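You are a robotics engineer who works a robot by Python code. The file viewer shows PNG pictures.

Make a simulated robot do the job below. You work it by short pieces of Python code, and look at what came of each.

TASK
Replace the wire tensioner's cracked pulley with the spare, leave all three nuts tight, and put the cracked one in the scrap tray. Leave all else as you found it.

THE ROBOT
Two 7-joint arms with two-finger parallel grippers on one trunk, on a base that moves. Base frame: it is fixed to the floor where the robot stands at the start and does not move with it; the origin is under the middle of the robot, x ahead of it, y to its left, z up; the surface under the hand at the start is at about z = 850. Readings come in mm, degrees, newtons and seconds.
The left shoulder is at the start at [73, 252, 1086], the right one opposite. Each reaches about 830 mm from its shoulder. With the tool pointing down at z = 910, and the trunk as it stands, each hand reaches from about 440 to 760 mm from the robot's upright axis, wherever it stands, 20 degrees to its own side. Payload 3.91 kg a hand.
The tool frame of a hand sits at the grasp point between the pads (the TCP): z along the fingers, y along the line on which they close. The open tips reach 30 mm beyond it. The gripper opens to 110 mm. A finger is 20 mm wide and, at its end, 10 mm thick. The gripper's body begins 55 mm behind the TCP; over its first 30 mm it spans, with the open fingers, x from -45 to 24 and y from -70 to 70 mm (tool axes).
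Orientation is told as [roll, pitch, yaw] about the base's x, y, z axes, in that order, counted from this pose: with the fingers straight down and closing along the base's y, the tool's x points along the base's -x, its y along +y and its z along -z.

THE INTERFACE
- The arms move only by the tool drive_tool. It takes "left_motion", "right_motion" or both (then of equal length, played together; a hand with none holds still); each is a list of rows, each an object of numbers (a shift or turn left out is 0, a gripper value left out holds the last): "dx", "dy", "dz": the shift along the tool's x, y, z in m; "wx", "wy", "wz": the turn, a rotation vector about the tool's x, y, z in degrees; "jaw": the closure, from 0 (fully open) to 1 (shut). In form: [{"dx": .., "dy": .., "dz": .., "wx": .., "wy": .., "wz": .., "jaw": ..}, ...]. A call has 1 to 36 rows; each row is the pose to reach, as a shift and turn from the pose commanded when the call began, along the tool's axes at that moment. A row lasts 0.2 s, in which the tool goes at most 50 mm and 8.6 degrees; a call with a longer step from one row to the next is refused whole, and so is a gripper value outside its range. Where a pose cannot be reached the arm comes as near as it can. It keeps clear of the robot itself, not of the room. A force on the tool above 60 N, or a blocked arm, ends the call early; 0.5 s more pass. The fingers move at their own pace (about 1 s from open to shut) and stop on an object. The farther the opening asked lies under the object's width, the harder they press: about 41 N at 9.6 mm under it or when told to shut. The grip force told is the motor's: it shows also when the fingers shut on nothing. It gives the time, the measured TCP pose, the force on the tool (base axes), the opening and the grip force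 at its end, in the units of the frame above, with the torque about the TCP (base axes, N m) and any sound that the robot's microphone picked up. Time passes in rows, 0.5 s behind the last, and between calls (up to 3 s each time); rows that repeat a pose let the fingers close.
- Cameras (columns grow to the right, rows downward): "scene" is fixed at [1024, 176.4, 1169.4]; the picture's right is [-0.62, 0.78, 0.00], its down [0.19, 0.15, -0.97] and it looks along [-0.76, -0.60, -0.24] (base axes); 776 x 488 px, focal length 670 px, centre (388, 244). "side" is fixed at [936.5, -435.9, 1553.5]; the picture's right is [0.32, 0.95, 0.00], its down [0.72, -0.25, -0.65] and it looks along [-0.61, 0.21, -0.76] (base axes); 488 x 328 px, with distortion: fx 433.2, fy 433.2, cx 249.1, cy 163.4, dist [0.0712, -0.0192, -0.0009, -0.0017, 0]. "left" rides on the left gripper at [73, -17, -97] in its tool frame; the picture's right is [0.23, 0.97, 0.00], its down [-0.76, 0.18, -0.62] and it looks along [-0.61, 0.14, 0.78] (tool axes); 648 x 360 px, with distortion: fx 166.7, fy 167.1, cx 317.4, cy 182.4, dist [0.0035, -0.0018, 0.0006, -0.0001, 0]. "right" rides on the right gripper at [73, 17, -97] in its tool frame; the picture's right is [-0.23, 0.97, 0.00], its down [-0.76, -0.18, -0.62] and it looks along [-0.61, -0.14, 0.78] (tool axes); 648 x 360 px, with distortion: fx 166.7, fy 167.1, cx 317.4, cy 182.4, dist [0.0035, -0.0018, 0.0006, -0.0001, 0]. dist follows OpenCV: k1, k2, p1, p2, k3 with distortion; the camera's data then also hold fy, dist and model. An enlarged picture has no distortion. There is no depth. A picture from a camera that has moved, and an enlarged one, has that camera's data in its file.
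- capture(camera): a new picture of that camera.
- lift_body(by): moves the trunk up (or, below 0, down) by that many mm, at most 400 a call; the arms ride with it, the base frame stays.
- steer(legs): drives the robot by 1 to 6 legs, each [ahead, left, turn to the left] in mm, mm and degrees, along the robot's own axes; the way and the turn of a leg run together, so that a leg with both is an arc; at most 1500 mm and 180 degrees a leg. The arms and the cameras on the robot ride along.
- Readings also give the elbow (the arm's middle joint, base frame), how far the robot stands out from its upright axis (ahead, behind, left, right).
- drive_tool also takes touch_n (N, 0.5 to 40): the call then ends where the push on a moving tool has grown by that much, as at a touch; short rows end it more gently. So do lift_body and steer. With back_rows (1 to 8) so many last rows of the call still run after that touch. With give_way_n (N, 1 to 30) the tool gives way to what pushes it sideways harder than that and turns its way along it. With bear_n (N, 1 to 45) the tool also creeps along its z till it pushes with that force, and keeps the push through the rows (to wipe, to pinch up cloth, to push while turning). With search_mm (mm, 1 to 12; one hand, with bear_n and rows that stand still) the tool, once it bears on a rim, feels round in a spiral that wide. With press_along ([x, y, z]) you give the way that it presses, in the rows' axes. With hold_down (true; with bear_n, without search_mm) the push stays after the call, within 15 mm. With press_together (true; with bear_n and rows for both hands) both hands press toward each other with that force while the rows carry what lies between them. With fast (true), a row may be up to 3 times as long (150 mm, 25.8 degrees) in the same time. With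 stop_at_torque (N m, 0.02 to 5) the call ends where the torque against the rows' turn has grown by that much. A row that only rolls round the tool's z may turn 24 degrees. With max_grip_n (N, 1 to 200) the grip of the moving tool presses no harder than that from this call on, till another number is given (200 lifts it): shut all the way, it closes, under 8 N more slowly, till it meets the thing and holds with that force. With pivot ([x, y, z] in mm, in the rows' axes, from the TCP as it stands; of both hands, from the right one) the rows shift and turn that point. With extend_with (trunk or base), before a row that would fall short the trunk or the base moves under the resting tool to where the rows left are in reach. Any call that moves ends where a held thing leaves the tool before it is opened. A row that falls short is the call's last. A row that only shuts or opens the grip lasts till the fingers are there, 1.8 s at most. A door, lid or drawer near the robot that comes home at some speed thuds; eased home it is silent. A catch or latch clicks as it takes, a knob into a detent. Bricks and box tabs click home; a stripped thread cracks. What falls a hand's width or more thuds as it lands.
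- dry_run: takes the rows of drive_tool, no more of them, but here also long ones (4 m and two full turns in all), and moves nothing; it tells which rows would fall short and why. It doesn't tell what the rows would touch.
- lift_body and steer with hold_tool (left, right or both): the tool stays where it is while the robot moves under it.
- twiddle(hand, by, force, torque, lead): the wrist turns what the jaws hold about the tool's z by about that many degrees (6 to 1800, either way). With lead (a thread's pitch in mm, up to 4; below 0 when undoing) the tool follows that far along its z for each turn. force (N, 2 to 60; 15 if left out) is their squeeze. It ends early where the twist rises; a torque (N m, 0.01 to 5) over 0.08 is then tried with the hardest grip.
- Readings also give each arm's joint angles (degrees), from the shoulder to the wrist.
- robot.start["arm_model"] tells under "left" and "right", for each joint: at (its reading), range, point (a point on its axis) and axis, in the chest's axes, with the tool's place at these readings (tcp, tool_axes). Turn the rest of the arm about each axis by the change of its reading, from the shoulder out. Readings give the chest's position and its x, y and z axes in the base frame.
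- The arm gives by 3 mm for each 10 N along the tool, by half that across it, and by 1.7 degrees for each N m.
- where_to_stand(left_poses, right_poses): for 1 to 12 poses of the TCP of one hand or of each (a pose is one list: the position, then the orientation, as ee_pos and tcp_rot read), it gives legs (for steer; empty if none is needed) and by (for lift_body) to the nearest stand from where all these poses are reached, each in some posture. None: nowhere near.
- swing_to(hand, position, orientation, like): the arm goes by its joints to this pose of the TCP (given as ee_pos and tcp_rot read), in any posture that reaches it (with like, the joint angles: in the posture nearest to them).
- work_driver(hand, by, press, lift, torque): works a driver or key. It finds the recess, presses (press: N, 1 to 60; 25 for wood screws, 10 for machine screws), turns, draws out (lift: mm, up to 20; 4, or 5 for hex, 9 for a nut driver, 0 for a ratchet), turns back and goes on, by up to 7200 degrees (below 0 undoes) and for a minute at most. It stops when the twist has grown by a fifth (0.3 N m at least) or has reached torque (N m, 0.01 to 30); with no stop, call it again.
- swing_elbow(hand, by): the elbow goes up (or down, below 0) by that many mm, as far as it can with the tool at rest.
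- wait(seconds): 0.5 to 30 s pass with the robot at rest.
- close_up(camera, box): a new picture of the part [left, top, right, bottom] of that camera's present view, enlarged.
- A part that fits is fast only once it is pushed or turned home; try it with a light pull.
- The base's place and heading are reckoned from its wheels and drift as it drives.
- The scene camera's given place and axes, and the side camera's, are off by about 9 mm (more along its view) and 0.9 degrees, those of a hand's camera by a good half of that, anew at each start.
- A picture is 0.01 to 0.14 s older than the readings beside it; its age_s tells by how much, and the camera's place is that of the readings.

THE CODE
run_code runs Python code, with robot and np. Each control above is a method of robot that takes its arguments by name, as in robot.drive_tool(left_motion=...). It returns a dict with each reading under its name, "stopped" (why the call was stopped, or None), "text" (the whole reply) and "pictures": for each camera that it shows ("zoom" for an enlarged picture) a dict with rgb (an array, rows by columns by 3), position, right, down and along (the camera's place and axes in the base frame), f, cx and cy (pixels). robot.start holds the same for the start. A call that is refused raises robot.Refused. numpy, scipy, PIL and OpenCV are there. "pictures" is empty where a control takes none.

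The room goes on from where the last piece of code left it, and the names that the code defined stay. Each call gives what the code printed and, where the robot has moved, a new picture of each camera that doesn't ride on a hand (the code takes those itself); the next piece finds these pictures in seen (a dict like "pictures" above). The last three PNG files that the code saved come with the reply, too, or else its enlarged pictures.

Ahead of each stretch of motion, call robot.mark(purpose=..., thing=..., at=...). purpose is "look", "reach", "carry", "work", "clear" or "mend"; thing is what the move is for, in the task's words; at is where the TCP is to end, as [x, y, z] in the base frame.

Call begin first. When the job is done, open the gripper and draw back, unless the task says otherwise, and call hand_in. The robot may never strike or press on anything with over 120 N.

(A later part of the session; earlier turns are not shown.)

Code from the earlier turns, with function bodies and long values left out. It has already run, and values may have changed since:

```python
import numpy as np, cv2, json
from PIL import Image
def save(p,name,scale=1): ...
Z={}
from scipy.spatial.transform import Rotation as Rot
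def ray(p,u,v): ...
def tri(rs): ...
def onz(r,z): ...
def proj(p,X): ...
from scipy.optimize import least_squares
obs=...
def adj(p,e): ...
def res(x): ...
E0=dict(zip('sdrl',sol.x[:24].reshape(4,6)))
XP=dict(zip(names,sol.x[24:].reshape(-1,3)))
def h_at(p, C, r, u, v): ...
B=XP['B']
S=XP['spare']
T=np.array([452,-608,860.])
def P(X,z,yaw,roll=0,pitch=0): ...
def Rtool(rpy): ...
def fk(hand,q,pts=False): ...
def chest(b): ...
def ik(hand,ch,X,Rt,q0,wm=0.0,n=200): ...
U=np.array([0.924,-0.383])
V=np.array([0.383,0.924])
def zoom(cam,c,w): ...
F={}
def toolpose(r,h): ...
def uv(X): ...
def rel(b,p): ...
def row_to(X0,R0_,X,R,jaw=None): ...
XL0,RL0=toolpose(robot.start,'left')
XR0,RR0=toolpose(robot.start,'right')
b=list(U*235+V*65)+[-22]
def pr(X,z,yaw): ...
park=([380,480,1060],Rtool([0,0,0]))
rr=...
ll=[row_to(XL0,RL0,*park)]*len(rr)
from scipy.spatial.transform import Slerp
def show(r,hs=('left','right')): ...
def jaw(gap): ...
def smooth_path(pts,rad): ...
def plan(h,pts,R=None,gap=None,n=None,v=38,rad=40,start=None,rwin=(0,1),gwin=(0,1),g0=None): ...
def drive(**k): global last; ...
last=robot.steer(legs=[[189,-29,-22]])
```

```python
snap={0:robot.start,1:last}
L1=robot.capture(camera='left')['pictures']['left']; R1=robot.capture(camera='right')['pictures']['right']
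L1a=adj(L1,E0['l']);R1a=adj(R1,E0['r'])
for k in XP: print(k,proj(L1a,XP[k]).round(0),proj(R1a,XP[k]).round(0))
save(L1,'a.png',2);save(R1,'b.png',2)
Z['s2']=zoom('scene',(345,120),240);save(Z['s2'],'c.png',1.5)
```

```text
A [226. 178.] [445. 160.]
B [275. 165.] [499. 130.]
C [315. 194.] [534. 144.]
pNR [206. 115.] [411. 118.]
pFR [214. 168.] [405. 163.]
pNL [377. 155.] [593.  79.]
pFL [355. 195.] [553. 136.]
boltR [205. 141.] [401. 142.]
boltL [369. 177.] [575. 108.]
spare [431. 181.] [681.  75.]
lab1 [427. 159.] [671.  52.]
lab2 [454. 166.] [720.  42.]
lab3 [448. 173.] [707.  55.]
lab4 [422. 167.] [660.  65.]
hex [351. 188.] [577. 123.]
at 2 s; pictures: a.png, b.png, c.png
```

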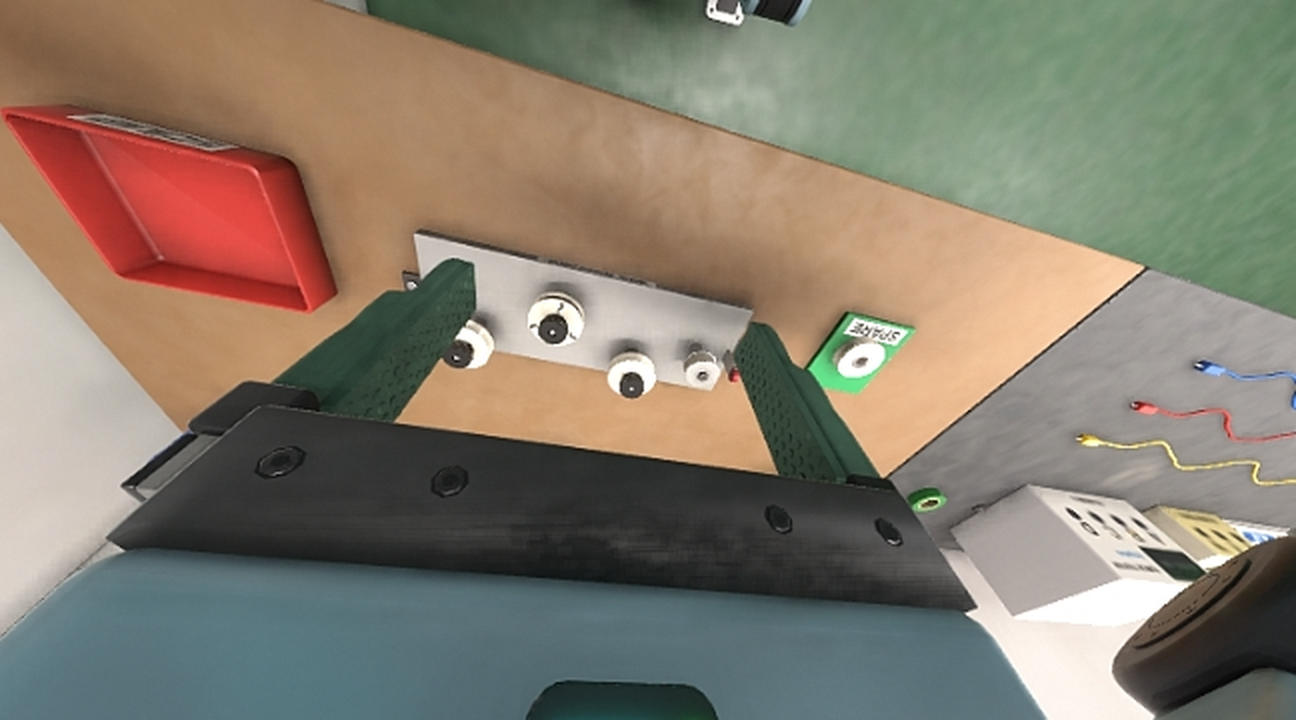

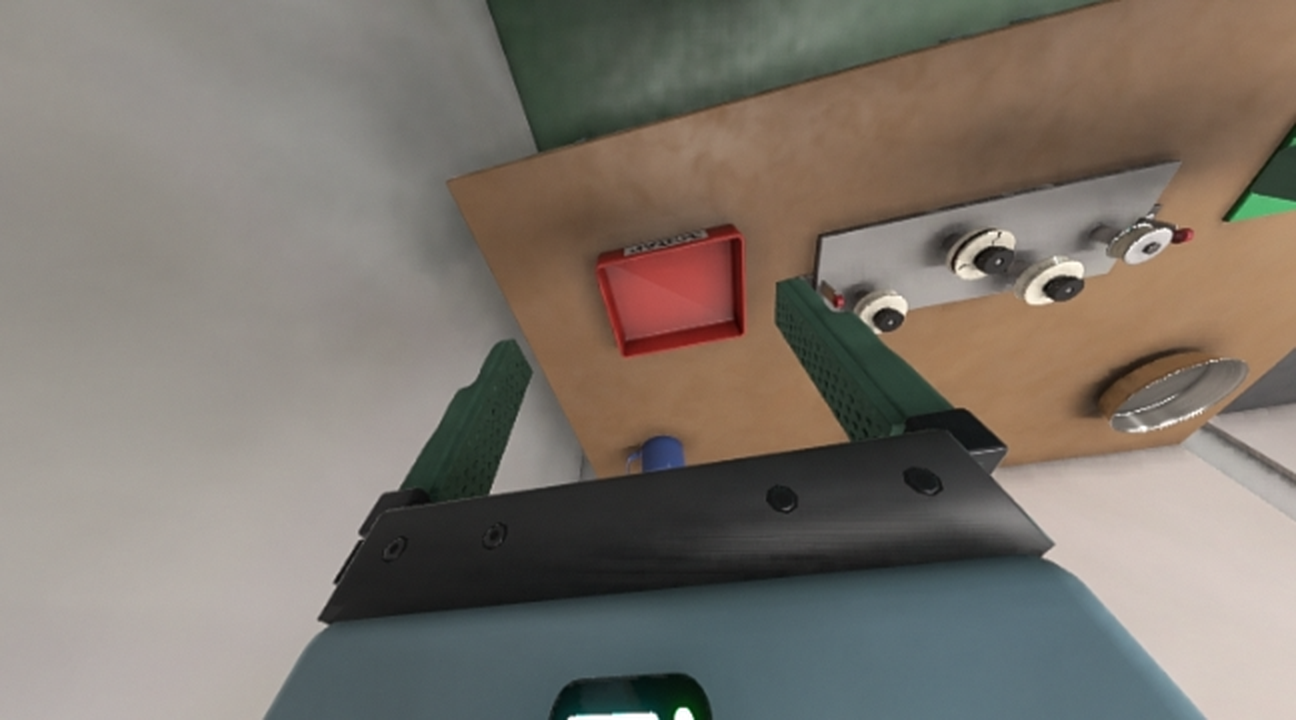

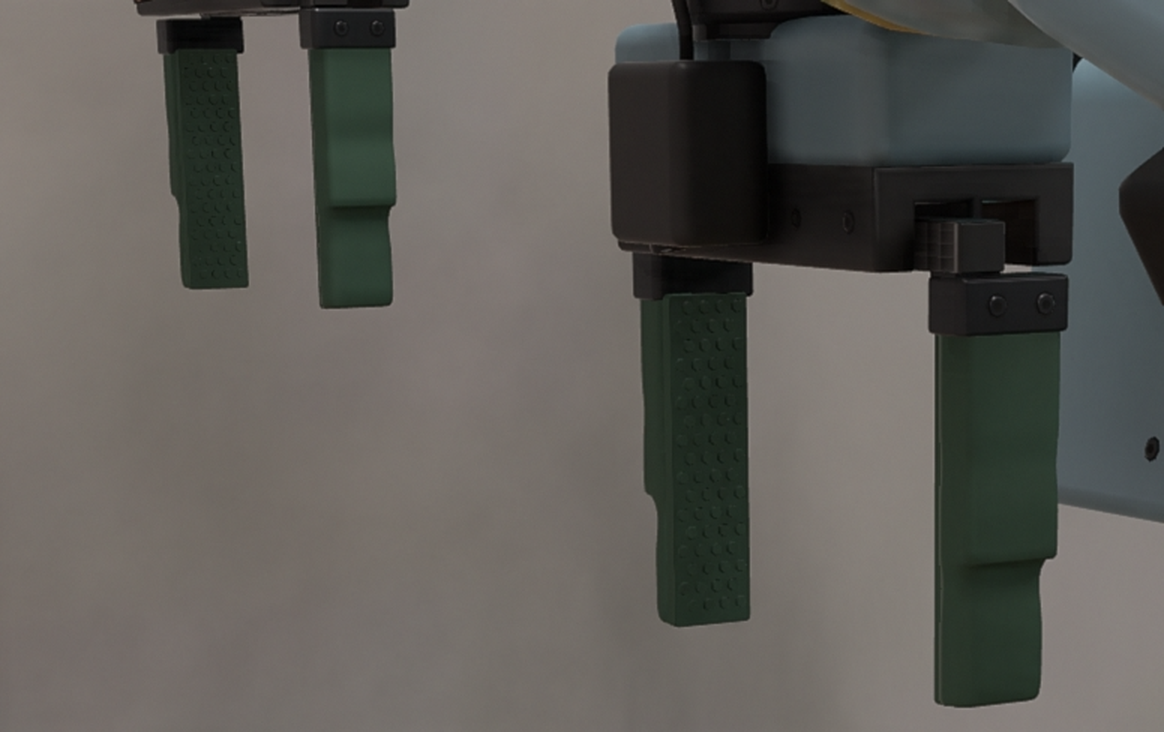

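```python
from scipy import ndimage as ndi
def blob(p,guess,rad=25):
    g=cv2.cvtColor(np.asarray(p['rgb']).astype(np.uint8),cv2.COLOR_RGB2GRAY).astype(float)
    g=cv2.GaussianBlur(g,(0,0),0.7)
    m=g>np.percentile(g,5)+45
    lab,n=ndi.label(m);best=None
    for i in range(1,n+1):
        yy,xx=np.nonzero(lab==i)
        if 12<len(xx)<900 and np.ptp(xx)<40 and np.ptp(yy)<40:
            c=np.array([xx.mean(),yy.mean()]);d=np.linalg.norm(c-guess)
            if d<rad and (best is None or d<best[0]):best=(d,c,len(xx))
    return best
def montage(items,name,w=130,sc=3):
    ims=[]
    for p,c,marks in items:
        im=np.asarray(p['rgb']).astype(np.uint8)
        M=np.array([[sc,0,w*sc/2-c[0]*sc],[0,sc,w*sc/2-c[1]*sc]],float)
        o=cv2.warpAffine(im,M,(w*sc,w*sc),flags=cv2.INTER_CUBIC)
        for m in marks:
            q=M@[m[0],m[1],1];cv2.drawMarker(o,(int(round(q[0])),int(round(q[1]))),(255,0,0),cv2.MARKER_CROSS,10,1)
        ims.append(o)
    k=min(4,len(ims))
    while len(ims)%k:ims.append(np.zeros_like(ims[0]))
    Image.fromarray(np.vstack([np.hstack(ims[i:i+k]) for i in range(0,len(ims),k)])).save(name)
snapof={k:0 for k in Z};snapof['s2']=1
items=[];newobs=[]
for cam,full in [('left',L1a),('right',R1a)]:
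    for k in 'ABC':
        key=f'{cam[0]}1{k}';Z[key]=zoom(cam,proj(full,XP[k]),108);snapof[key]=1
        g=proj(adj(Z[key],E0[cam[0]]),XP[k]);b_=blob(Z[key],g);print(key,g.round(1),b_)
        if b_: newobs.append((k,key,*b_[1]));items.append((Z[key],b_[1],[b_[1]]))
montage(items,'a.png')
Z['l1S']=zoom('left',proj(L1a,XP['spare']),108);snapof['l1S']=1;save(Z['l1S'],'b.png',2)
Z['l1P']=zoom('left',(290,150),190);snapof['l1P']=1;save(Z['l1P'],'c.png',2)
```

```text
l1A [322.6 179.9] (np.float64(11.659376836735591), array([332.74, 185.74]), 100)
l1B [323.5 179.6] (np.float64(7.119750520436821), array([329.44347826, 183.50434783]), 115)
l1C [324.3 179.7] (np.float64(3.8698003666684007), array([327.73684211, 181.43421053]), 76)
r1A [324.2 180. ] (np.float64(6.003005729354551), array([327.5, 185. ]), 82)
r1B [322.6 180.7] (np.float64(5.338718933836589), array([324.24, 185.76]), 125)
r1C [319.9 181.7] (np.float64(4.392670774469027), array([322.11702128, 185.4893617 ]), 94)
at 2 s; pictures: a.png, b.png, c.png
```

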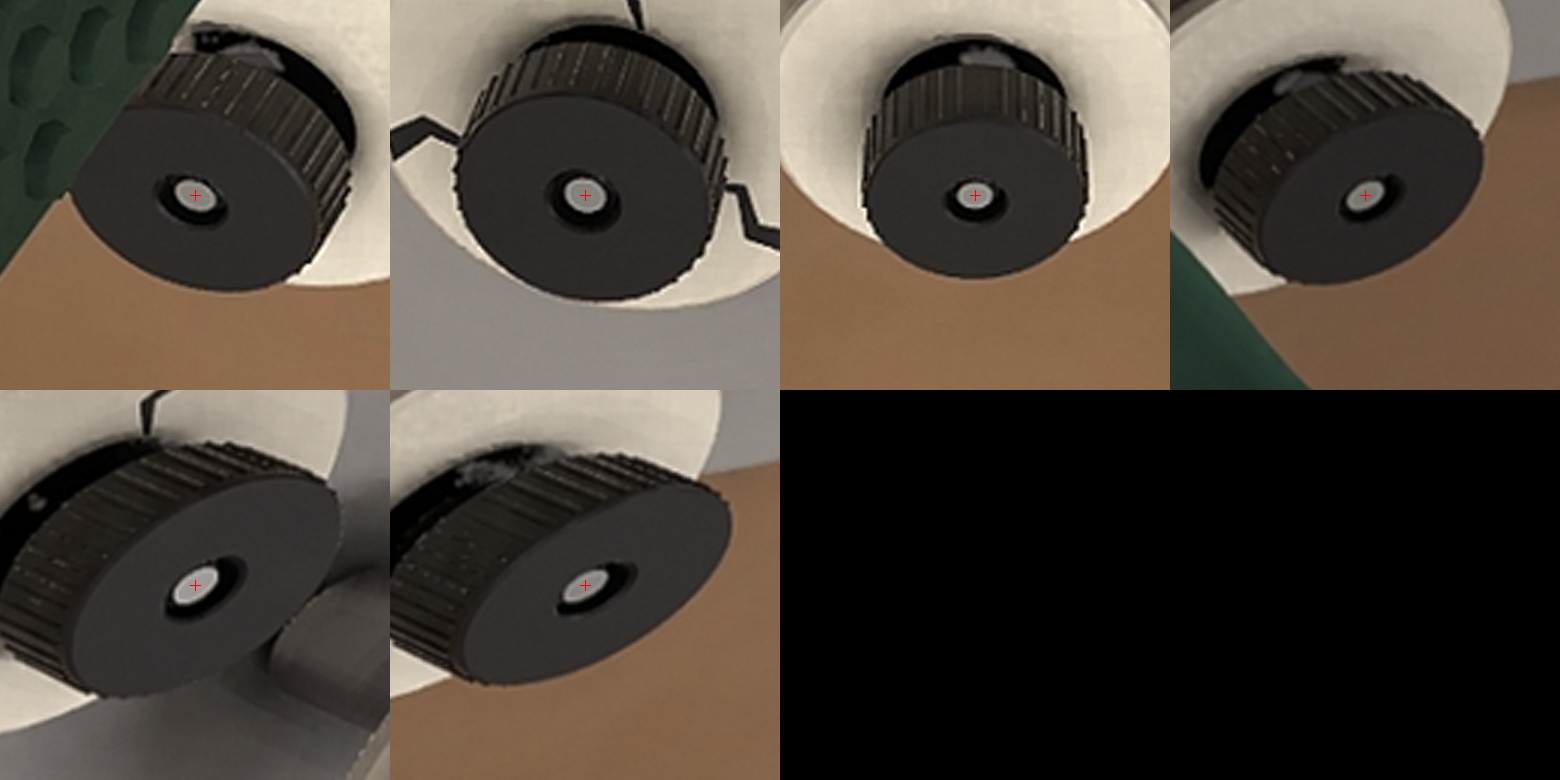

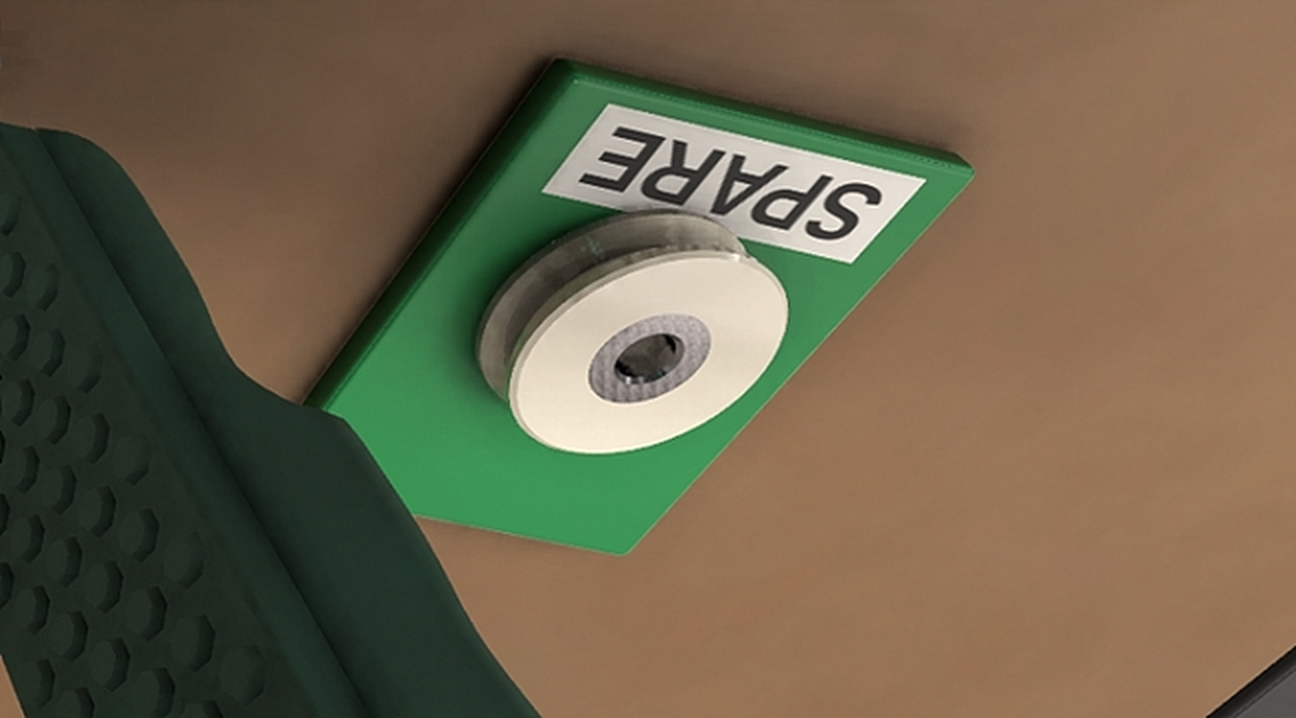

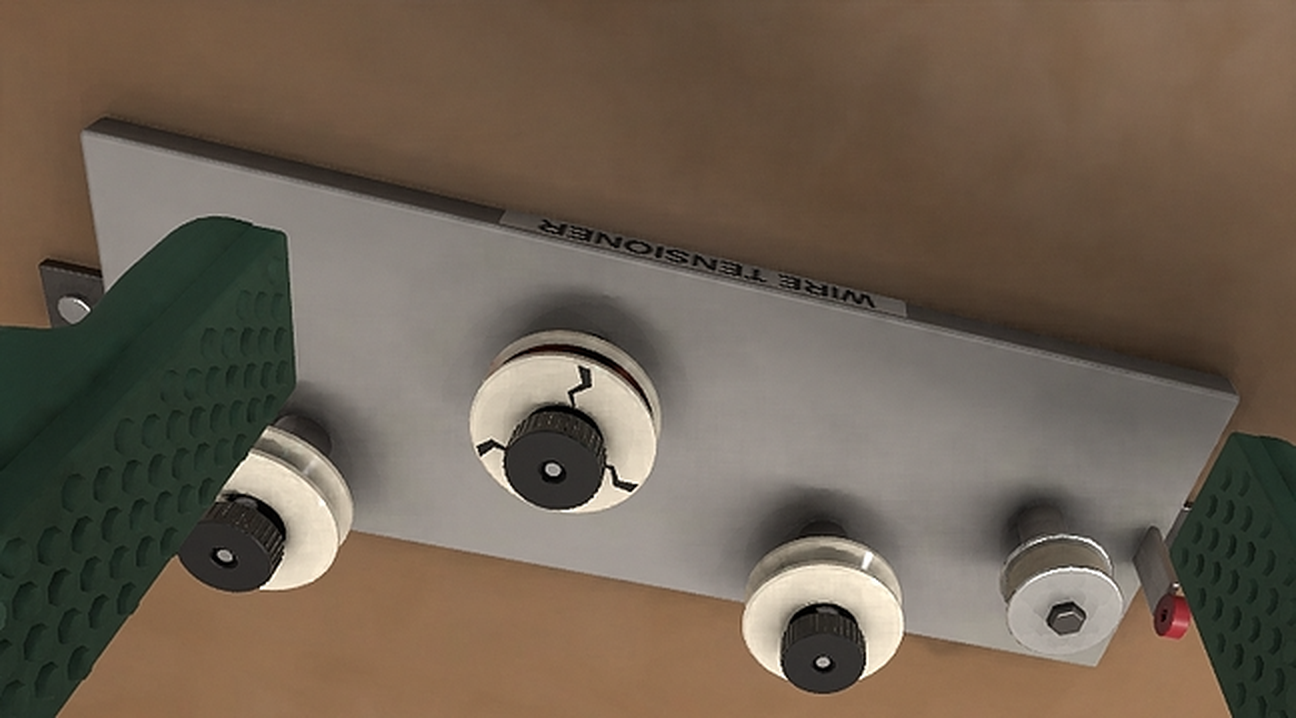

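```python
for h,p in [('left',L1),('right',R1)]:
    X,R=toolpose(snap[1],h);print(h,(R.T@(p['position']-X)).round(2),(R.T@p['right']).round(4),(R.T@p['along']).round(4))
for k in F: Z[k+'F']=F[k];snapof[k+'F']=0
def orth(r,a):
    a=np.array(a,float);a/=np.linalg.norm(a);r=np.array(r,float);r-=a*(r@a);r/=np.linalg.norm(r);return np.array([r,np.cross(a,r),a]).T
MN={'l':(np.array([73.,-17,-97]),orth([0.227,0.9739,0],[-0.608,0.1417,0.7812])),'r':(np.array([73.,17,-97]),orth([-0.227,0.9739,0],[-0.608,-0.1417,0.7812]))}
HN={'l':'left','r':'right'}
OB=[]  # (point,key,u,v,sigma px)
for k,o in obs.items():
    for c,u,v in o: OB.append((k,c,u,v,2.0 if c[0]=='s' else 1.0))
for k,c,u,v in newobs: OB.append((k,c,u,v,0.7))
OB+=[('spare','l1S',324.7,179.2,1),('lab1','l1S',304.5,52,1),('lab2','l1S',463.3,90,1),('lab3','l1S',425.5,131.5,1),('lab4','l1S',270.7,95.5,1),('pNR','l1P',41,66,1),('pNL','l1P',619,198,1),('pFL','l1P',548.5,333,1),('hex','l1P',533,309.5,1)]
# finger corners: (hand, side, xsign), key, u, v
FO=[('l',-1,1,'laF',431,35),('l',-1,-1,'laF',438,131),('l',1,1,'lbF',285,19.5),('l',1,-1,'lbF',244,96),
('r',-1,1,'raF',376.5,48),('r',-1,-1,'raF',415.5,120),('r',1,1,'rbF',186,47),('r',1,-1,'rbF',183.5,134),
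('l',-1,-1,'slF',265/1.5,614/1.5),('l',-1,1,'slF',306/1.5,602/1.5),('l',1,-1,'slF',850/1.5,675/1.5),
('l',-1,-1,'s2',677/1.5,626/1.5),('l',-1,1,'s2',750/1.5,619/1.5),('l',1,-1,'s2',935/1.5,702/1.5),
('r',-1,-1,'s2',192/1.5,289/1.5),('r',-1,1,'s2',248.5/1.5,286/1.5),('r',1,-1,'s2',320/1.5,306/1.5)]
GROUPS=[['A','B','C'],['pNR','pFR','pNL','pFL'],['boltR','boltL'],['lab1','lab2','lab3','lab4']]
class Cal: pass
def unpack(x,names,sk):
    c=Cal();c.E=dict(zip('sdrl',x[:24].reshape(4,6)));c.fg=x[24:27];c.b0=x[27:30]
    c.N=dict(zip(sk,x[30:30+6*len(sk)].reshape(-1,6)));c.X=dict(zip(names,x[30+6*len(sk):].reshape(-1,3)));c.tp={};return c
def tpose(c,i,h):
    if (i,h) in c.tp: return c.tp[(i,h)]
    X,R=toolpose(snap[i],HN[h]);n=c.N.get((i,h),np.zeros(6))
    X=X+n[:3];R=Rot.from_rotvec(np.radians(n[3:])).as_matrix()@R
    if i==0:
        Rz=Rot.from_euler('z',c.b0[2],degrees=True).as_matrix();X=Rz@X+[c.b0[0],c.b0[1],0];R=Rz@R
    c.tp[(i,h)]=(X,R);return X,R
def mount(c,h):
    t,R=MN[h];e=c.E[h];return t+R@e[:3],R@Rot.from_rotvec(np.radians(e[3:])).as_matrix()
def camw(c,key,p=None,i=None):
    h=key[0];p=Z[key] if p is None else p
    if h in 'sd': return adj(p,c.E[h])
    X,R=tpose(c,snapof[key] if i is None else i,h);t,Rm=mount(c,h);q=dict(p);q['position']=X+R@t;q['right'],q['down'],q['along']=(R@Rm).T;return q
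def camt(c,h,p):
    t,Rm=mount(c,h);q=dict(p);q['position']=t;q['right'],q['down'],q['along']=Rm.T;return q
def ftip(c,side,xs,gap): return np.array([xs*(10+c.fg[0]),side*(gap/2+c.fg[1]),30+c.fg[2]])
def solve(verbose=True):
    global CAL
    names=sorted({o[0] for o in OB});sk=sorted({(snapof[o[1]],o[1][0]) for o in OB if o[1][0] in 'lr'}|{(snapof[o[3]],o[0]) for o in FO})
    def res(x,det=False):
        c=unpack(x,names,sk);r=[];cams={}
        for k in {o[1] for o in OB}|{o[3] for o in FO}: cams[k]=camw(c,k)
        for k,key,u,v,s in OB:
            e=(proj(cams[key],c.X[k])-[u,v])/s;r+=list(e)
            if det and np.abs(e).max()>2:print('  res',k,key,e.round(1))
        for h,side,xs,key,u,v in FO:
            X,R=tpose(c,snapof[key],h);e=(proj(cams[key],X+R@ftip(c,side,xs,snap[snapof[key]][HN[h]+'_finger_gap']))-[u,v])/1.2;r+=list(e)
            if det and np.abs(e).max()>2:print('  res',h,side,xs,key,e.round(1))
        for k in 'sdrl':
            s=1 if k in 'sd' else 0.6
            r+=list(c.E[k][:3]/(np.array([7,7,12])*s))+list(c.E[k][3:]/(0.7*s))
        r+=list(c.fg/[0.7,0.6,0.5])+list(c.b0/[4,4,0.4])
        for n in c.N.values(): r+=list(n/[0.7,0.7,0.7,0.1,0.1,0.1])
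        for g in GROUPS:
            for k in g[1:]: r.append((c.X[k][2]-c.X[g[0]][2])/0.2)
        return np.array(r)
    x0=np.r_[np.concatenate([(CAL.E if 'CAL' in globals() else E0)[k] for k in 'sdrl']),np.zeros(6+6*len(sk)),np.concatenate([XP[k] for k in names])]
    sol=least_squares(res,x0,loss='soft_l1',f_scale=2,x_scale='jac',max_nfev=30);CAL=unpack(sol.x,names,sk);XP.update(CAL.X)
    cov=np.linalg.inv(sol.jac.T@sol.jac);sd_=np.sqrt(np.diag(cov));CAL.sd=dict(zip(names,sd_[30+6*len(sk):].reshape(-1,3)))
    if verbose:
        res(sol.x,True);print('rms',np.sqrt(np.mean(sol.fun**2)).round(2),'fg',CAL.fg.round(2),'b0',CAL.b0.round(2))
        for k in 'sdrl':print(k,CAL.E[k].round(2))
        for k in ['A','B','C','spare','lab1','pNR','boltR']:print(k,XP[k].round(1),CAL.sd[k].round(2))
        print({k:v.round(1).tolist() for k,v in CAL.N.items()})
solve()
```

```text
left [ 73.27 -16.89 -97.67] [ 0.2272  0.9738 -0.0029] [-0.6066  0.1438  0.7819]
right [ 74.69  17.05 -98.13] [-2.280e-01  9.736e-01 -6.000e-04] [-0.6072 -0.1417  0.7818]
rms 0.47 fg [-0.41  0.78 -0.07] b0 [ 0.25 -1.85  0.46]
s [ -8.02  -0.92 -11.61  -1.26  -0.67   0.2 ]
d [ 6.95 -1.26  8.85 -0.37 -0.34 -0.28]
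r [-4.35 -5.51  1.28  0.25  0.25  0.58]
l [5.82 0.03 8.23 0.03 0.61 0.2 ]
A [ 588.9 -428.3  924.6] [0.79 0.65 0.92]
B [ 575.  -330.8  924.6] [0.77 0.66 0.89]
C [ 653.3 -271.2  924.5] [0.93 0.77 0.94]
spare [697.2  -8.1 872.9] [1.34 1.35 1.22]
lab1 [647.7 -20.4 857.2] [1.25 1.26 1.19]
pNR [ 491.  -446.3  861.9] [0.83 0.75 1.03]
boltR [ 539.8 -480.4  856.5] [0.92 0.86 1.1 ]
{(0, 'l'): [-0.2, -0.2, -0.0, -0.0, 0.0, -0.0], (0, 'r'): [0.2, 0.1, 0.0, 0.0, -0.0, 0.0], (1, 'l'): [0.2, -0.0, 0.2, 0.1, -0.0, -0.0], (1, 'r'): [-0.3, 0.1, -0.2, 0.0, 0.0, 0.0]}
at 2 s; pictures: none, as the robot has not moved
```

```python
A=XP['A'];B=XP['B'];C=XP['C'];S=XP['spare']
RY=lambda y:Rtool([0,0,y])
rowsL=plan('left',[[S[0],S[1],1010],[S[0],S[1],925]],RY(-22),gap=70,rad=90);print(len(rowsL),robot.dry_run(left_motion=rowsL)['text'])
def chn(r): return np.array(r['chest position']),np.array(r['chest axes']).T
ch=chn(last);q0=np.array(last['right_joint angles'])
for g in ([131,30,-94,110,97,-88,30],[131,30,-75,110,105,-100,30]):
    q1,e,el=ik('right',ch,[B[0],B[1],1010],RY(-22),g,wm=0.1);print(q1.round(1),e,el.round(0))
    for t in np.linspace(0,1,9):
        X,R,Ps,_=fk('right',q0+(q1-q0)*t,True);X=ch[1]@X+ch[0];R=ch[1]@R
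        print('   ',X.round(0),R[:,2].round(2),uv(ch[1]@Ps[3]+ch[0]))
```

```text
16 every row is in reach
[138.9  30.1 -92.2 105.7 106.9 -92.4  76.1] 0.0005054204436881946 [ 372. -562. 1178.]
    [ 340. -592. 1142.] [ 0. -0. -1.] [ 270. -536. 1243.]
    [ 337. -613. 1102.] [ 0.1   0.16 -0.98] [ 265. -562. 1180.]
    [ 360. -612. 1060.] [ 0.17  0.3  -0.94] [ 286. -573. 1120.]
    [ 402. -589. 1028.] [ 0.18  0.42 -0.89] [ 328. -570. 1074.]
    [ 453. -545. 1010.] [ 0.15  0.48 -0.86] [ 385. -552. 1049.]
    [ 501. -487. 1006.] [ 0.08  0.48 -0.87] [ 446. -522. 1049.]
    [ 537. -424. 1008.] [ 0.02  0.4  -0.91] [ 501. -481. 1074.]
    [ 560. -368. 1010.] [-0.02  0.24 -0.97] [ 541. -432. 1120.]
    [ 575. -331. 1010.] [-0. -0. -1.] [ 559. -377. 1178.]
[138.7  30.1 -92.  105.7 106.8 -92.6  76.2] 0.000506908619105411 [ 372. -563. 1177.]
    [ 340. -592. 1142.] [ 0. -0. -1.] [ 270. -536. 1243.]
    [ 337. -613. 1102.] [ 0.1   0.16 -0.98] [ 265. -562. 1180.]
    [ 360. -612. 1060.] [ 0.17  0.3  -0.94] [ 286. -573. 1120.]
    [ 402. -589. 1028.] [ 0.18  0.42 -0.89] [ 328. -570. 1074.]
    [ 453. -545. 1010.] [ 0.15  0.48 -0.86] [ 384. -552. 1049.]
    [ 501. -487. 1005.] [ 0.08  0.48 -0.87] [ 446. -522. 1049.]
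    [ 537. -424. 1008.] [ 0.02  0.4  -0.91] [ 501. -481. 1074.]
    [ 560. -369. 1010.] [-0.02  0.24 -0.97] [ 541. -432. 1119.]
    [ 575. -331. 1010.] [-0. -0. -1.] [ 560. -377. 1177.]
at 2 s; pictures: scene, side
```

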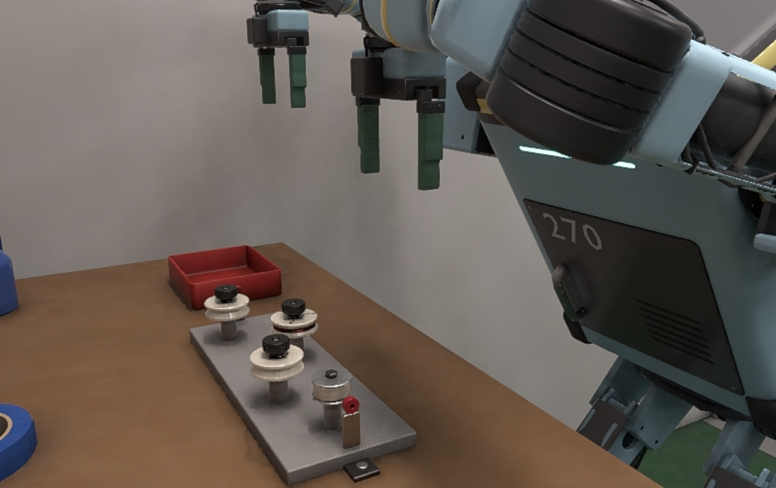

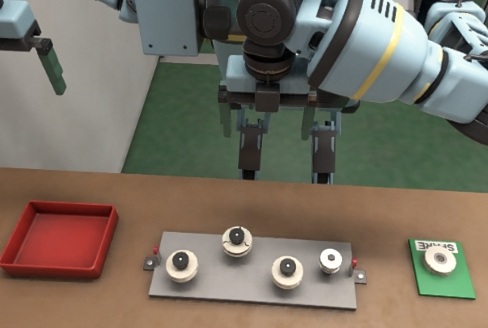

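```python
robot.mark(purpose='reach',thing='spare pulley',at=[float(S[0]),float(S[1]),925])
drive(left_motion=rowsL)
q1,e,el=ik('right',chn(last),[B[0],B[1],1020],RY(45),[135,30,-92,106,104,-90,10],wm=0.1);print(q1.round(1),e)
q0=np.array(last['right_joint angles']);ch=chn(last)
low=min((ch[1]@(fk('right',q0+(q1-q0)*t)[0]+fk('right',q0+(q1-q0)*t)[1]@[0,y,30])+ch[0])[2] for t in np.linspace(0,1,21) for y in(-65,65));print('lowest tip',low)
assert low>945 and last['stopped'] is None
robot.mark(purpose='reach',thing="cracked pulley's nut",at=[float(B[0]),float(B[1]),1020])
last=robot.swing_to(hand='right',position=[float(B[0]),float(B[1]),1020],orientation=[0,0,45],like=[float(x) for x in q1]);show(last)
```

```text
t 5.8 stopped None
left [697.1, -7.4, 926.0] [0.2, -0.1, -22.0] F [0.0, -0.7, -0.5] M [0.01, 0.01, 0.03] gap 70.0 grip 0.0 q [120.6, 53.3, -84.2, 116.2, -87.8, 95.2, -117.4]
[139.7  30.  -91.5 105.  107.9 -93.4   8.9] 0.0005480986363828529
lowest tip 954.7314951643925
t 10.0 stopped None
left [697.0, -7.3, 926.4] [0.2, -0.1, -22.0] F [0.7, -0.1, 0.1] M [0.01, -0.05, 0.02] gap 70.0 grip 0.0 q [121.6, 53.3, -84.8, 116.3, -87.3, 95.1, -117.3]
right [575.1, -330.9, 1020.1] [-0.1, 0.1, 44.9] F [0.0, -0.4, 0.6] M [0.02, -0.01, 0.0] gap 110.0 grip 0.0 q [139.1, 30.0, -90.3, 105.0, 107.4, -94.3, 9.1]
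at 10 s; pictures: scene, side
```

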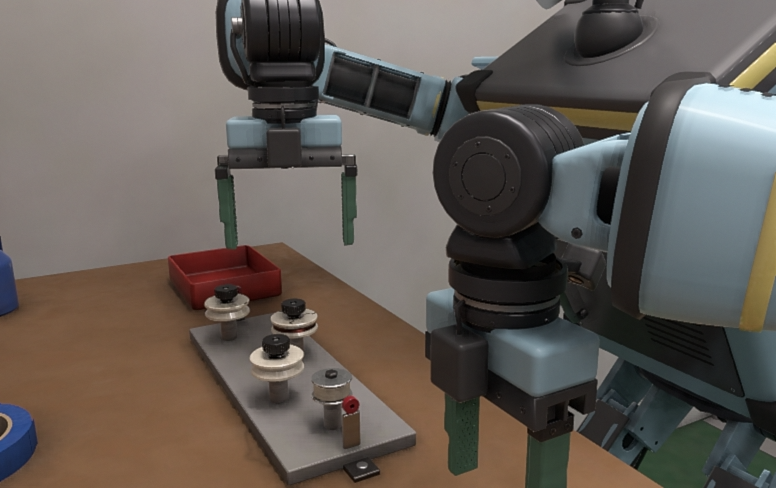

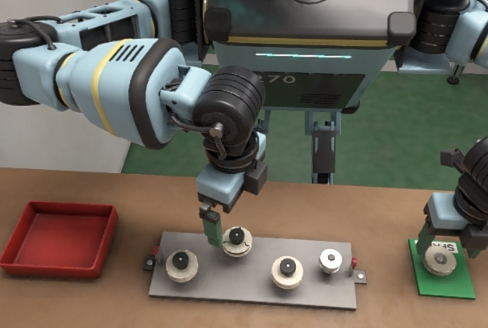

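```python
snap[2]=last
def fullcam(cam,i):
    p=robot.capture(camera=cam)['pictures'][cam];return p,camw(CAL,cam[0],p,i)
R2,R2a=fullcam('right',2);L2,L2a=fullcam('left',2)
items=[]
def addstud(cam,full,k,i,w=108,sig=0.8):
    key=f'{cam[0]}{i}{k}';Z[key]=zoom(cam,proj(full,XP[k]),w);snapof[key]=i
    g=proj(camw(CAL,key),XP[k]);b_=blob(Z[key],g);print(key,g.round(1),b_)
    if b_: OB.append((k,key,*b_[1],sig));items.append((Z[key],b_[1],[b_[1],g]))
for k in 'ABC': addstud('right',R2a,k,2)
montage(items,'a.png')
Z['l2S']=zoom('left',proj(L2a,XP['spare'])-[0,12],200);snapof['l2S']=2;save(Z['l2S'],'b.png',2)
print([ (k,(2*proj(camw(CAL,'l2S'),XP[k])).round(0)) for k in ['spare','lab1','lab2','lab3','lab4']])
Z['s3']=zoom('scene',(293,265),200);snapof['s3']=2;save(Z['s3'],'c.png',1.5)
```

```text
r2A [323.4 179.4] (np.float64(6.465076714616566), array([320.93995381, 185.42725173]), 433)
r2B [323.4 179.6] (np.float64(4.877541076318931), array([322.49390244, 184.44512195]), 328)
r2C [323.7 179.4] (np.float64(3.2706111760926664), array([322.43150685, 182.45205479]), 146)
[('spare', array([648., 437.])), ('lab1', array([486.,  45.])), ('lab2', array([993., 180.])), ('lab3', array([939., 317.])), ('lab4', array([469., 202.]))]
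at 10 s; pictures: a.png, b.png, c.png
```

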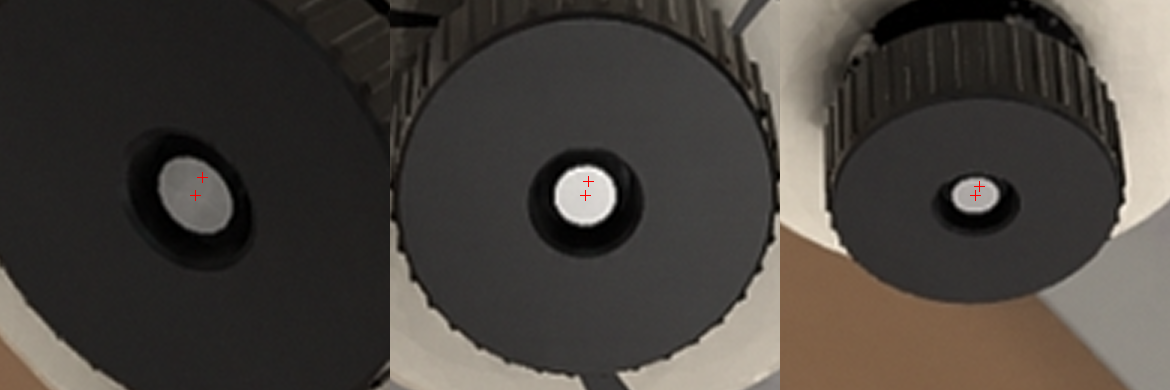

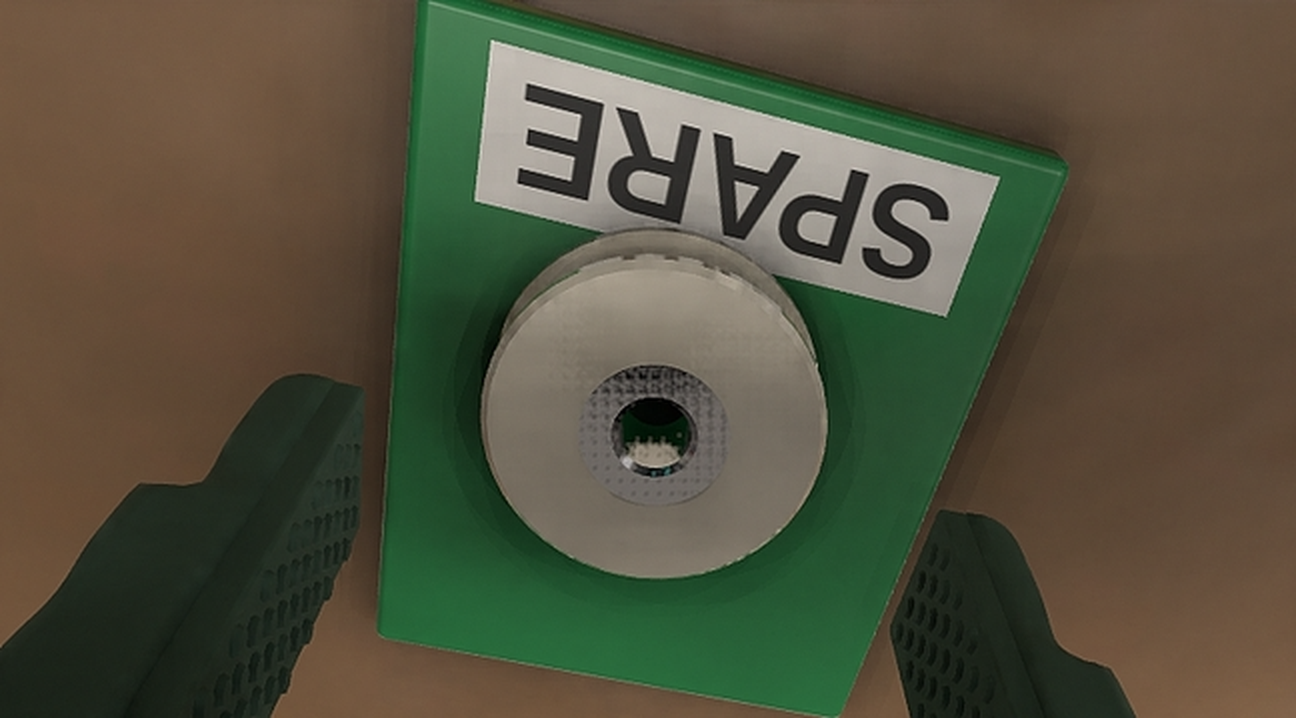

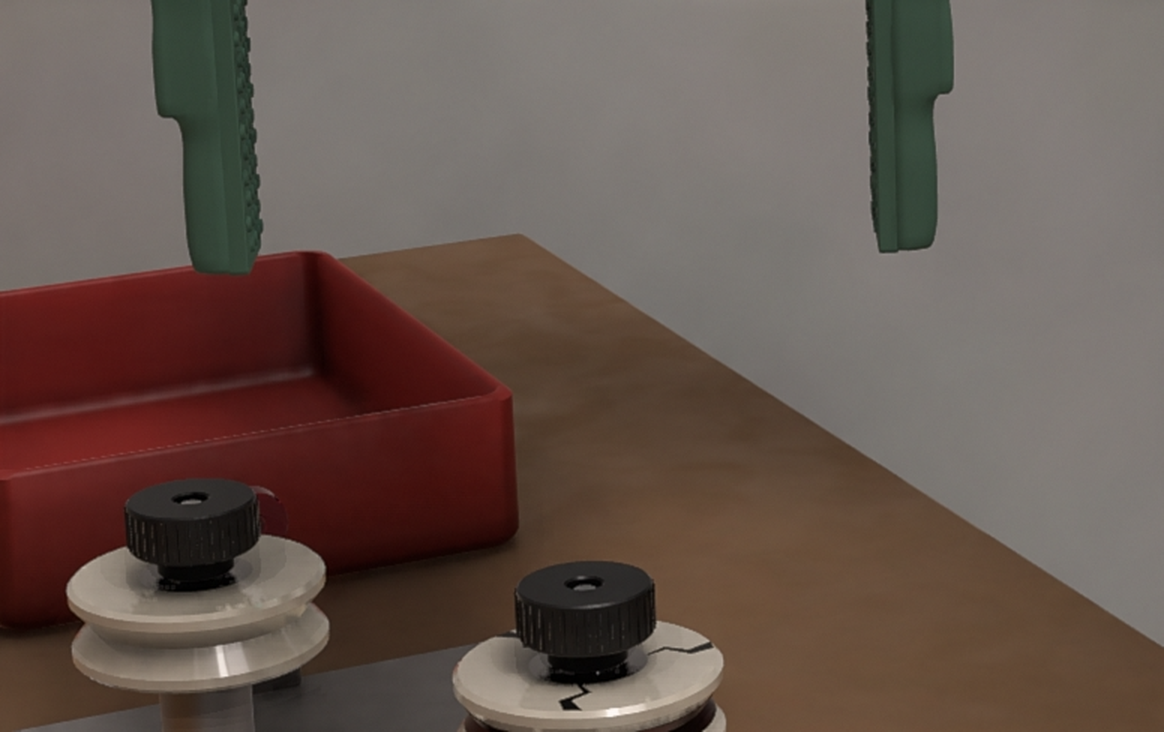

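```python
OB+=[('spare','l2S',654/2,436.5/2,0.8),('lab1','l2S',491/2,40/2,0.8),('lab2','l2S',999.5/2,178/2,0.8),('lab3','l2S',947/2,317/2,0.8),('lab4','l2S',474.5/2,201/2,0.8)]
FO+=[('l',-1,1,'l2S',363/2,387/2),('l',1,1,'l2S',940/2,509/2),('l',1,-1,'l2S',890/2,633/2),('r',-1,-1,'s3',249/1.5,274/1.5),('r',1,-1,'s3',879/1.5,252/1.5)]
solve()
A=XP['A'];B=XP['B'];C=XP['C'];S=XP['spare']
for h,k in [('r','B'),('l','spare')]:
    X,R=tpose(CAL,2,h);print(h,'in tool',(R.T@(XP[k]-X)).round(2),'world offset',(XP[k]-X).round(2))
p=camw(CAL,'sB');print('nut top',h_at(p,B,0,372,124),'knurl bottom',h_at(p,B,13,374,200),'collar bottom',h_at(p,B,7.5,376,214),'pulley top',h_at(p,B,24,378,258),'bottom',h_at(p,B,25,380,334))
```

```text
rms 0.48 fg [-0.37  0.83 -0.06] b0 [-0.04 -1.82  0.48]
s [ -7.07  -2.12 -12.38  -1.33  -0.74   0.27]
d [ 7.44 -1.51  7.96 -0.38 -0.35 -0.32]
r [-4.44 -5.8   1.06  0.13  0.29  0.58]
l [ 5.86 -0.22  8.14 -0.07  0.6   0.14]
A [ 589.3 -428.   925.1] [0.5  0.47 0.71]
B [ 575.3 -330.6  925.1] [0.46 0.42 0.7 ]
C [ 653.6 -270.9  925. ] [0.52 0.47 0.72]
spare [697.4  -7.5 873.3] [0.69 0.62 0.87]
lab1 [647.7 -19.9 857.6] [0.63 0.59 0.85]
pNR [ 491.4 -446.1  862.4] [0.61 0.62 0.78]
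boltR [ 540.3 -480.2  856.9] [0.71 0.71 0.85]
{(0, 'l'): [-0.3, -0.0, 0.0, -0.1, 0.0, -0.0], (0, 'r'): [0.3, -0.0, 0.0, -0.0, -0.0, 0.0], (1, 'l'): [0.2, 0.2, 0.5, 0.1, -0.1, 0.0], (1, 'r'): [-0.3, 0.1, -0.1, 0.0, 0.0, 0.0], (2, 'l'): [0.3, -0.3, -0.1, -0.0, -0.0, 0.0], (2, 'r'): [-0.3, -0.0, -0.4, 0.0, 0.0, 0.0]}
r in tool [-7.600e-01 -2.000e-02  9.467e+01] world offset [  0.52   0.36 -94.67]
l in tool [ 1.000e-01 -1.000e-02  5.302e+01] world offset [  0.06   0.15 -53.02]
nut top 926.0149181084811 knurl bottom 916.624603570643 collar bottom 911.8697609853155 pulley top 910.1279682353606 bottom 896.4313692800743
at 10 s; pictures: none, as the robot has not moved
```

```python
X,R=tpose(CAL,2,'r')
tgt=[B[0],B[1],944.6]
rows=plan('right',[tgt],RY(45),gap=38,n=7,start=(X,R),gwin=(0,0.6))
rows+=[dict(rows[-1],jaw=1.0)]
robot.mark(purpose='reach',thing="cracked pulley's nut",at=[float(x) for x in tgt])
drive(right_motion=rows);print(last['text'])
Z['s4']=zoom('scene',(293,312),128);save(Z['s4'],'a.png',1.5)
snap[3]=last;R3,R3a=fullcam('right',3);Z['r3B']=zoom('right',proj(R3a,B),130);snapof['r3B']=3;save(Z['r3B'],'b.png',2)
```

```text
t 12.1 stopped None
right [576.5, -331.1, 945.4] [-0.1, 0.1, 44.9] F [-1.0, 0.0, -0.3] M [0.04, 0.02, -0.01] gap 23.6 grip 40.9 q [132.7, 30.6, -95.3, 108.5, 99.8, -87.5, 10.7]
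t: 12.1
left_ee_pos: [697.1, -7.3, 926.2]
left_tcp_rot: [0.2, -0.1, -22.0]
left_contact_force: [0.2, -0.7, -0.1]
left_moment: [0.02, -0.03, -0.01]
left_finger_gap: 70.0
left_grip_force: 0.0
left_joint angles: [121.5, 53.3, -84.9, 116.2, -87.4, 95.0, -117.3]
left_elbow: [636.9, 292.1, 1087.1]
right_ee_pos: [576.5, -331.1, 945.4]
right_tcp_rot: [-0.1, 0.1, 44.9]
right_contact_force: [-1.0, 0.0, -0.3]
right_moment: [0.04, 0.02, -0.01]
right_finger_gap: 23.6
right_grip_force: 40.9
right_joint angles: [132.7, 30.6, -95.3, 108.5, 99.8, -87.5, 10.7]
right_elbow: [378.4, -565.6, 1138.9]
right joints allow a turn about the tool's z of: [160.0, -180.0]
trunk travel left (down, up): [-350.0, 164.0]
robot x, y, heading: [176.6, -63.6, -21.6]
stands out: [527.0, 307.0, 568.0, 458.0]
chest position: [231.3, -82.9, 1094.6]
chest axes: [[0.7986, -0.3147, -0.5131], [0.3666, 0.9304, 0.0], [0.4773, -0.1881, 0.8584]]
at 12 s; pictures: scene, side, a.png, b.png
```

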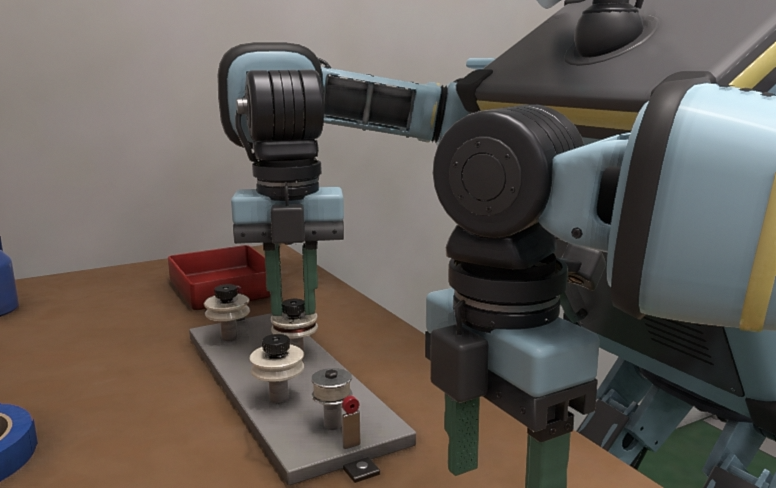

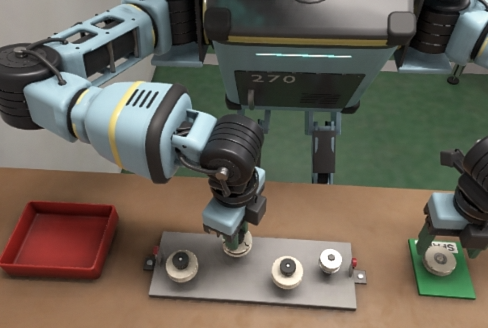

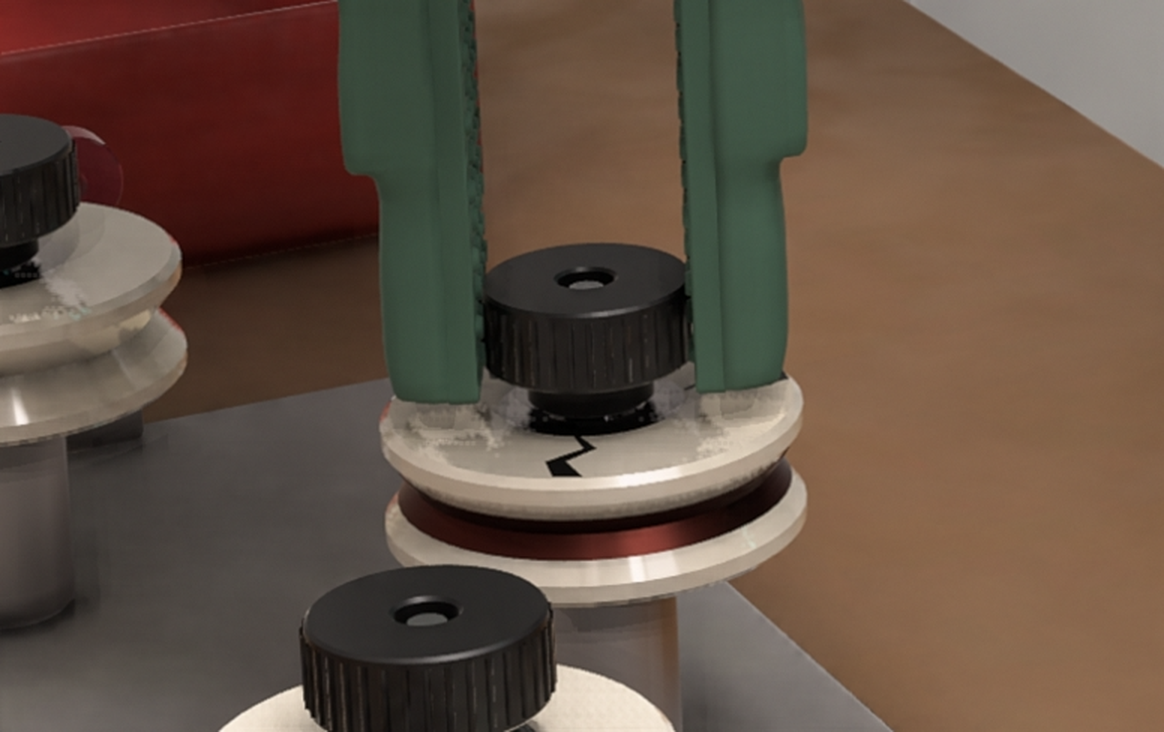

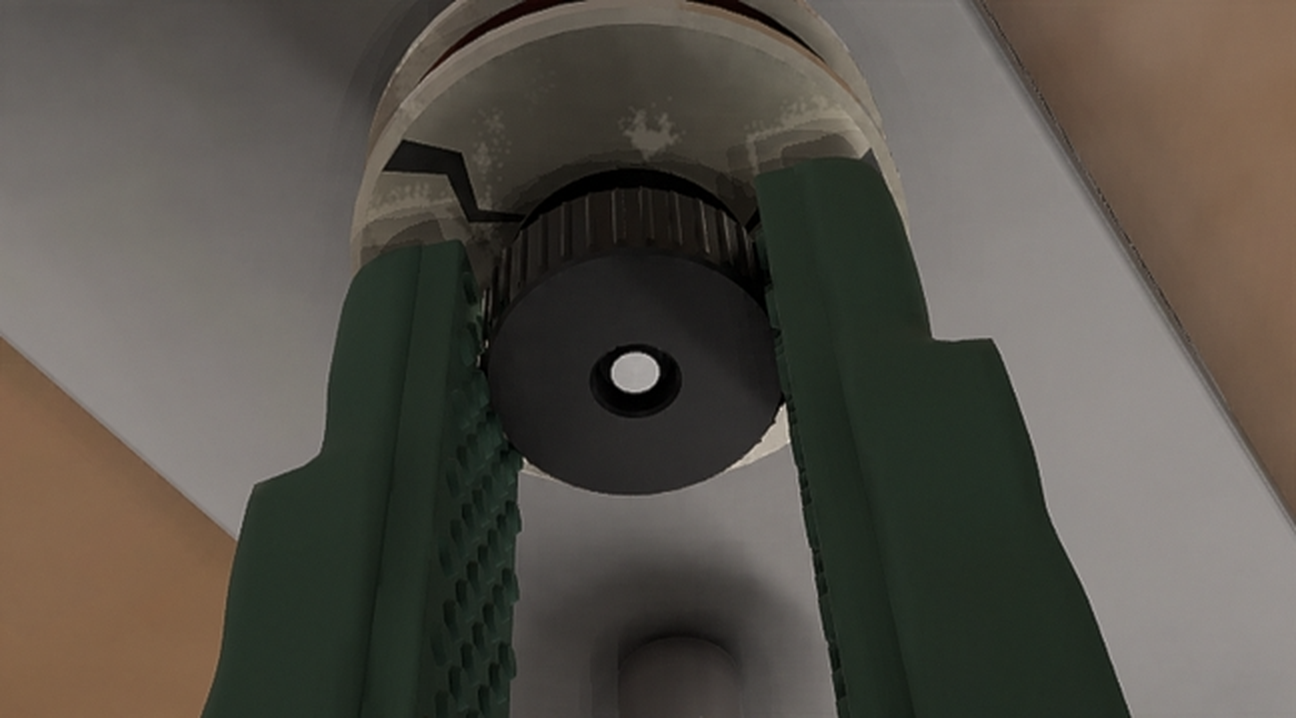

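```python
def intool(h,p,u,v,zt):
    o,d=ray(camt(CAL,h,p),u,v);return o+d*(zt-o[2])/d[2]
print('stud in tool',[intool('r',Z['r3B'],635/2,372/2,z).round(2) for z in (19,20,21)])
print('tips pred',[(2*proj(camt(CAL,'r',Z['r3B']),ftip(CAL,s,1,26))).round(0) for s in(-1,1)])
p=camw(CAL,'sB');X,R=toolpose(last,'right');print('tips in scene',[(1.5*proj(adj(Z['s4'],CAL.E['s']),X+R@ftip(CAL,s,-1,26))).round(0) for s in(-1,1)])
robot.mark(purpose='work',thing="cracked pulley's nut",at=[float(x) for x in last['right_ee_pos']])
drive(right_motion=[dict(wz=-2),dict(wz=-4)]);
```

```text
stud in tool [array([ 0.37,  0.11, 19.  ]), array([-3.2e-01, -1.0e-02,  2.0e+01]), array([-1.02, -0.13, 21.  ])]
tips pred [array([447., 243.]), array([769., 174.])]
tips in scene [array([456., 397.]), array([694., 387.])]
t 13.0 stopped None
right [576.5, -331.2, 945.4] [0.0, 0.0, 48.9] F [0.2, -0.2, -0.1] M [0.02, -0.01, -0.18] gap 23.6 grip 40.8 q [132.4, 30.7, -95.0, 108.5, 99.6, -87.8, 6.8]
at 13 s; pictures: scene, side
```

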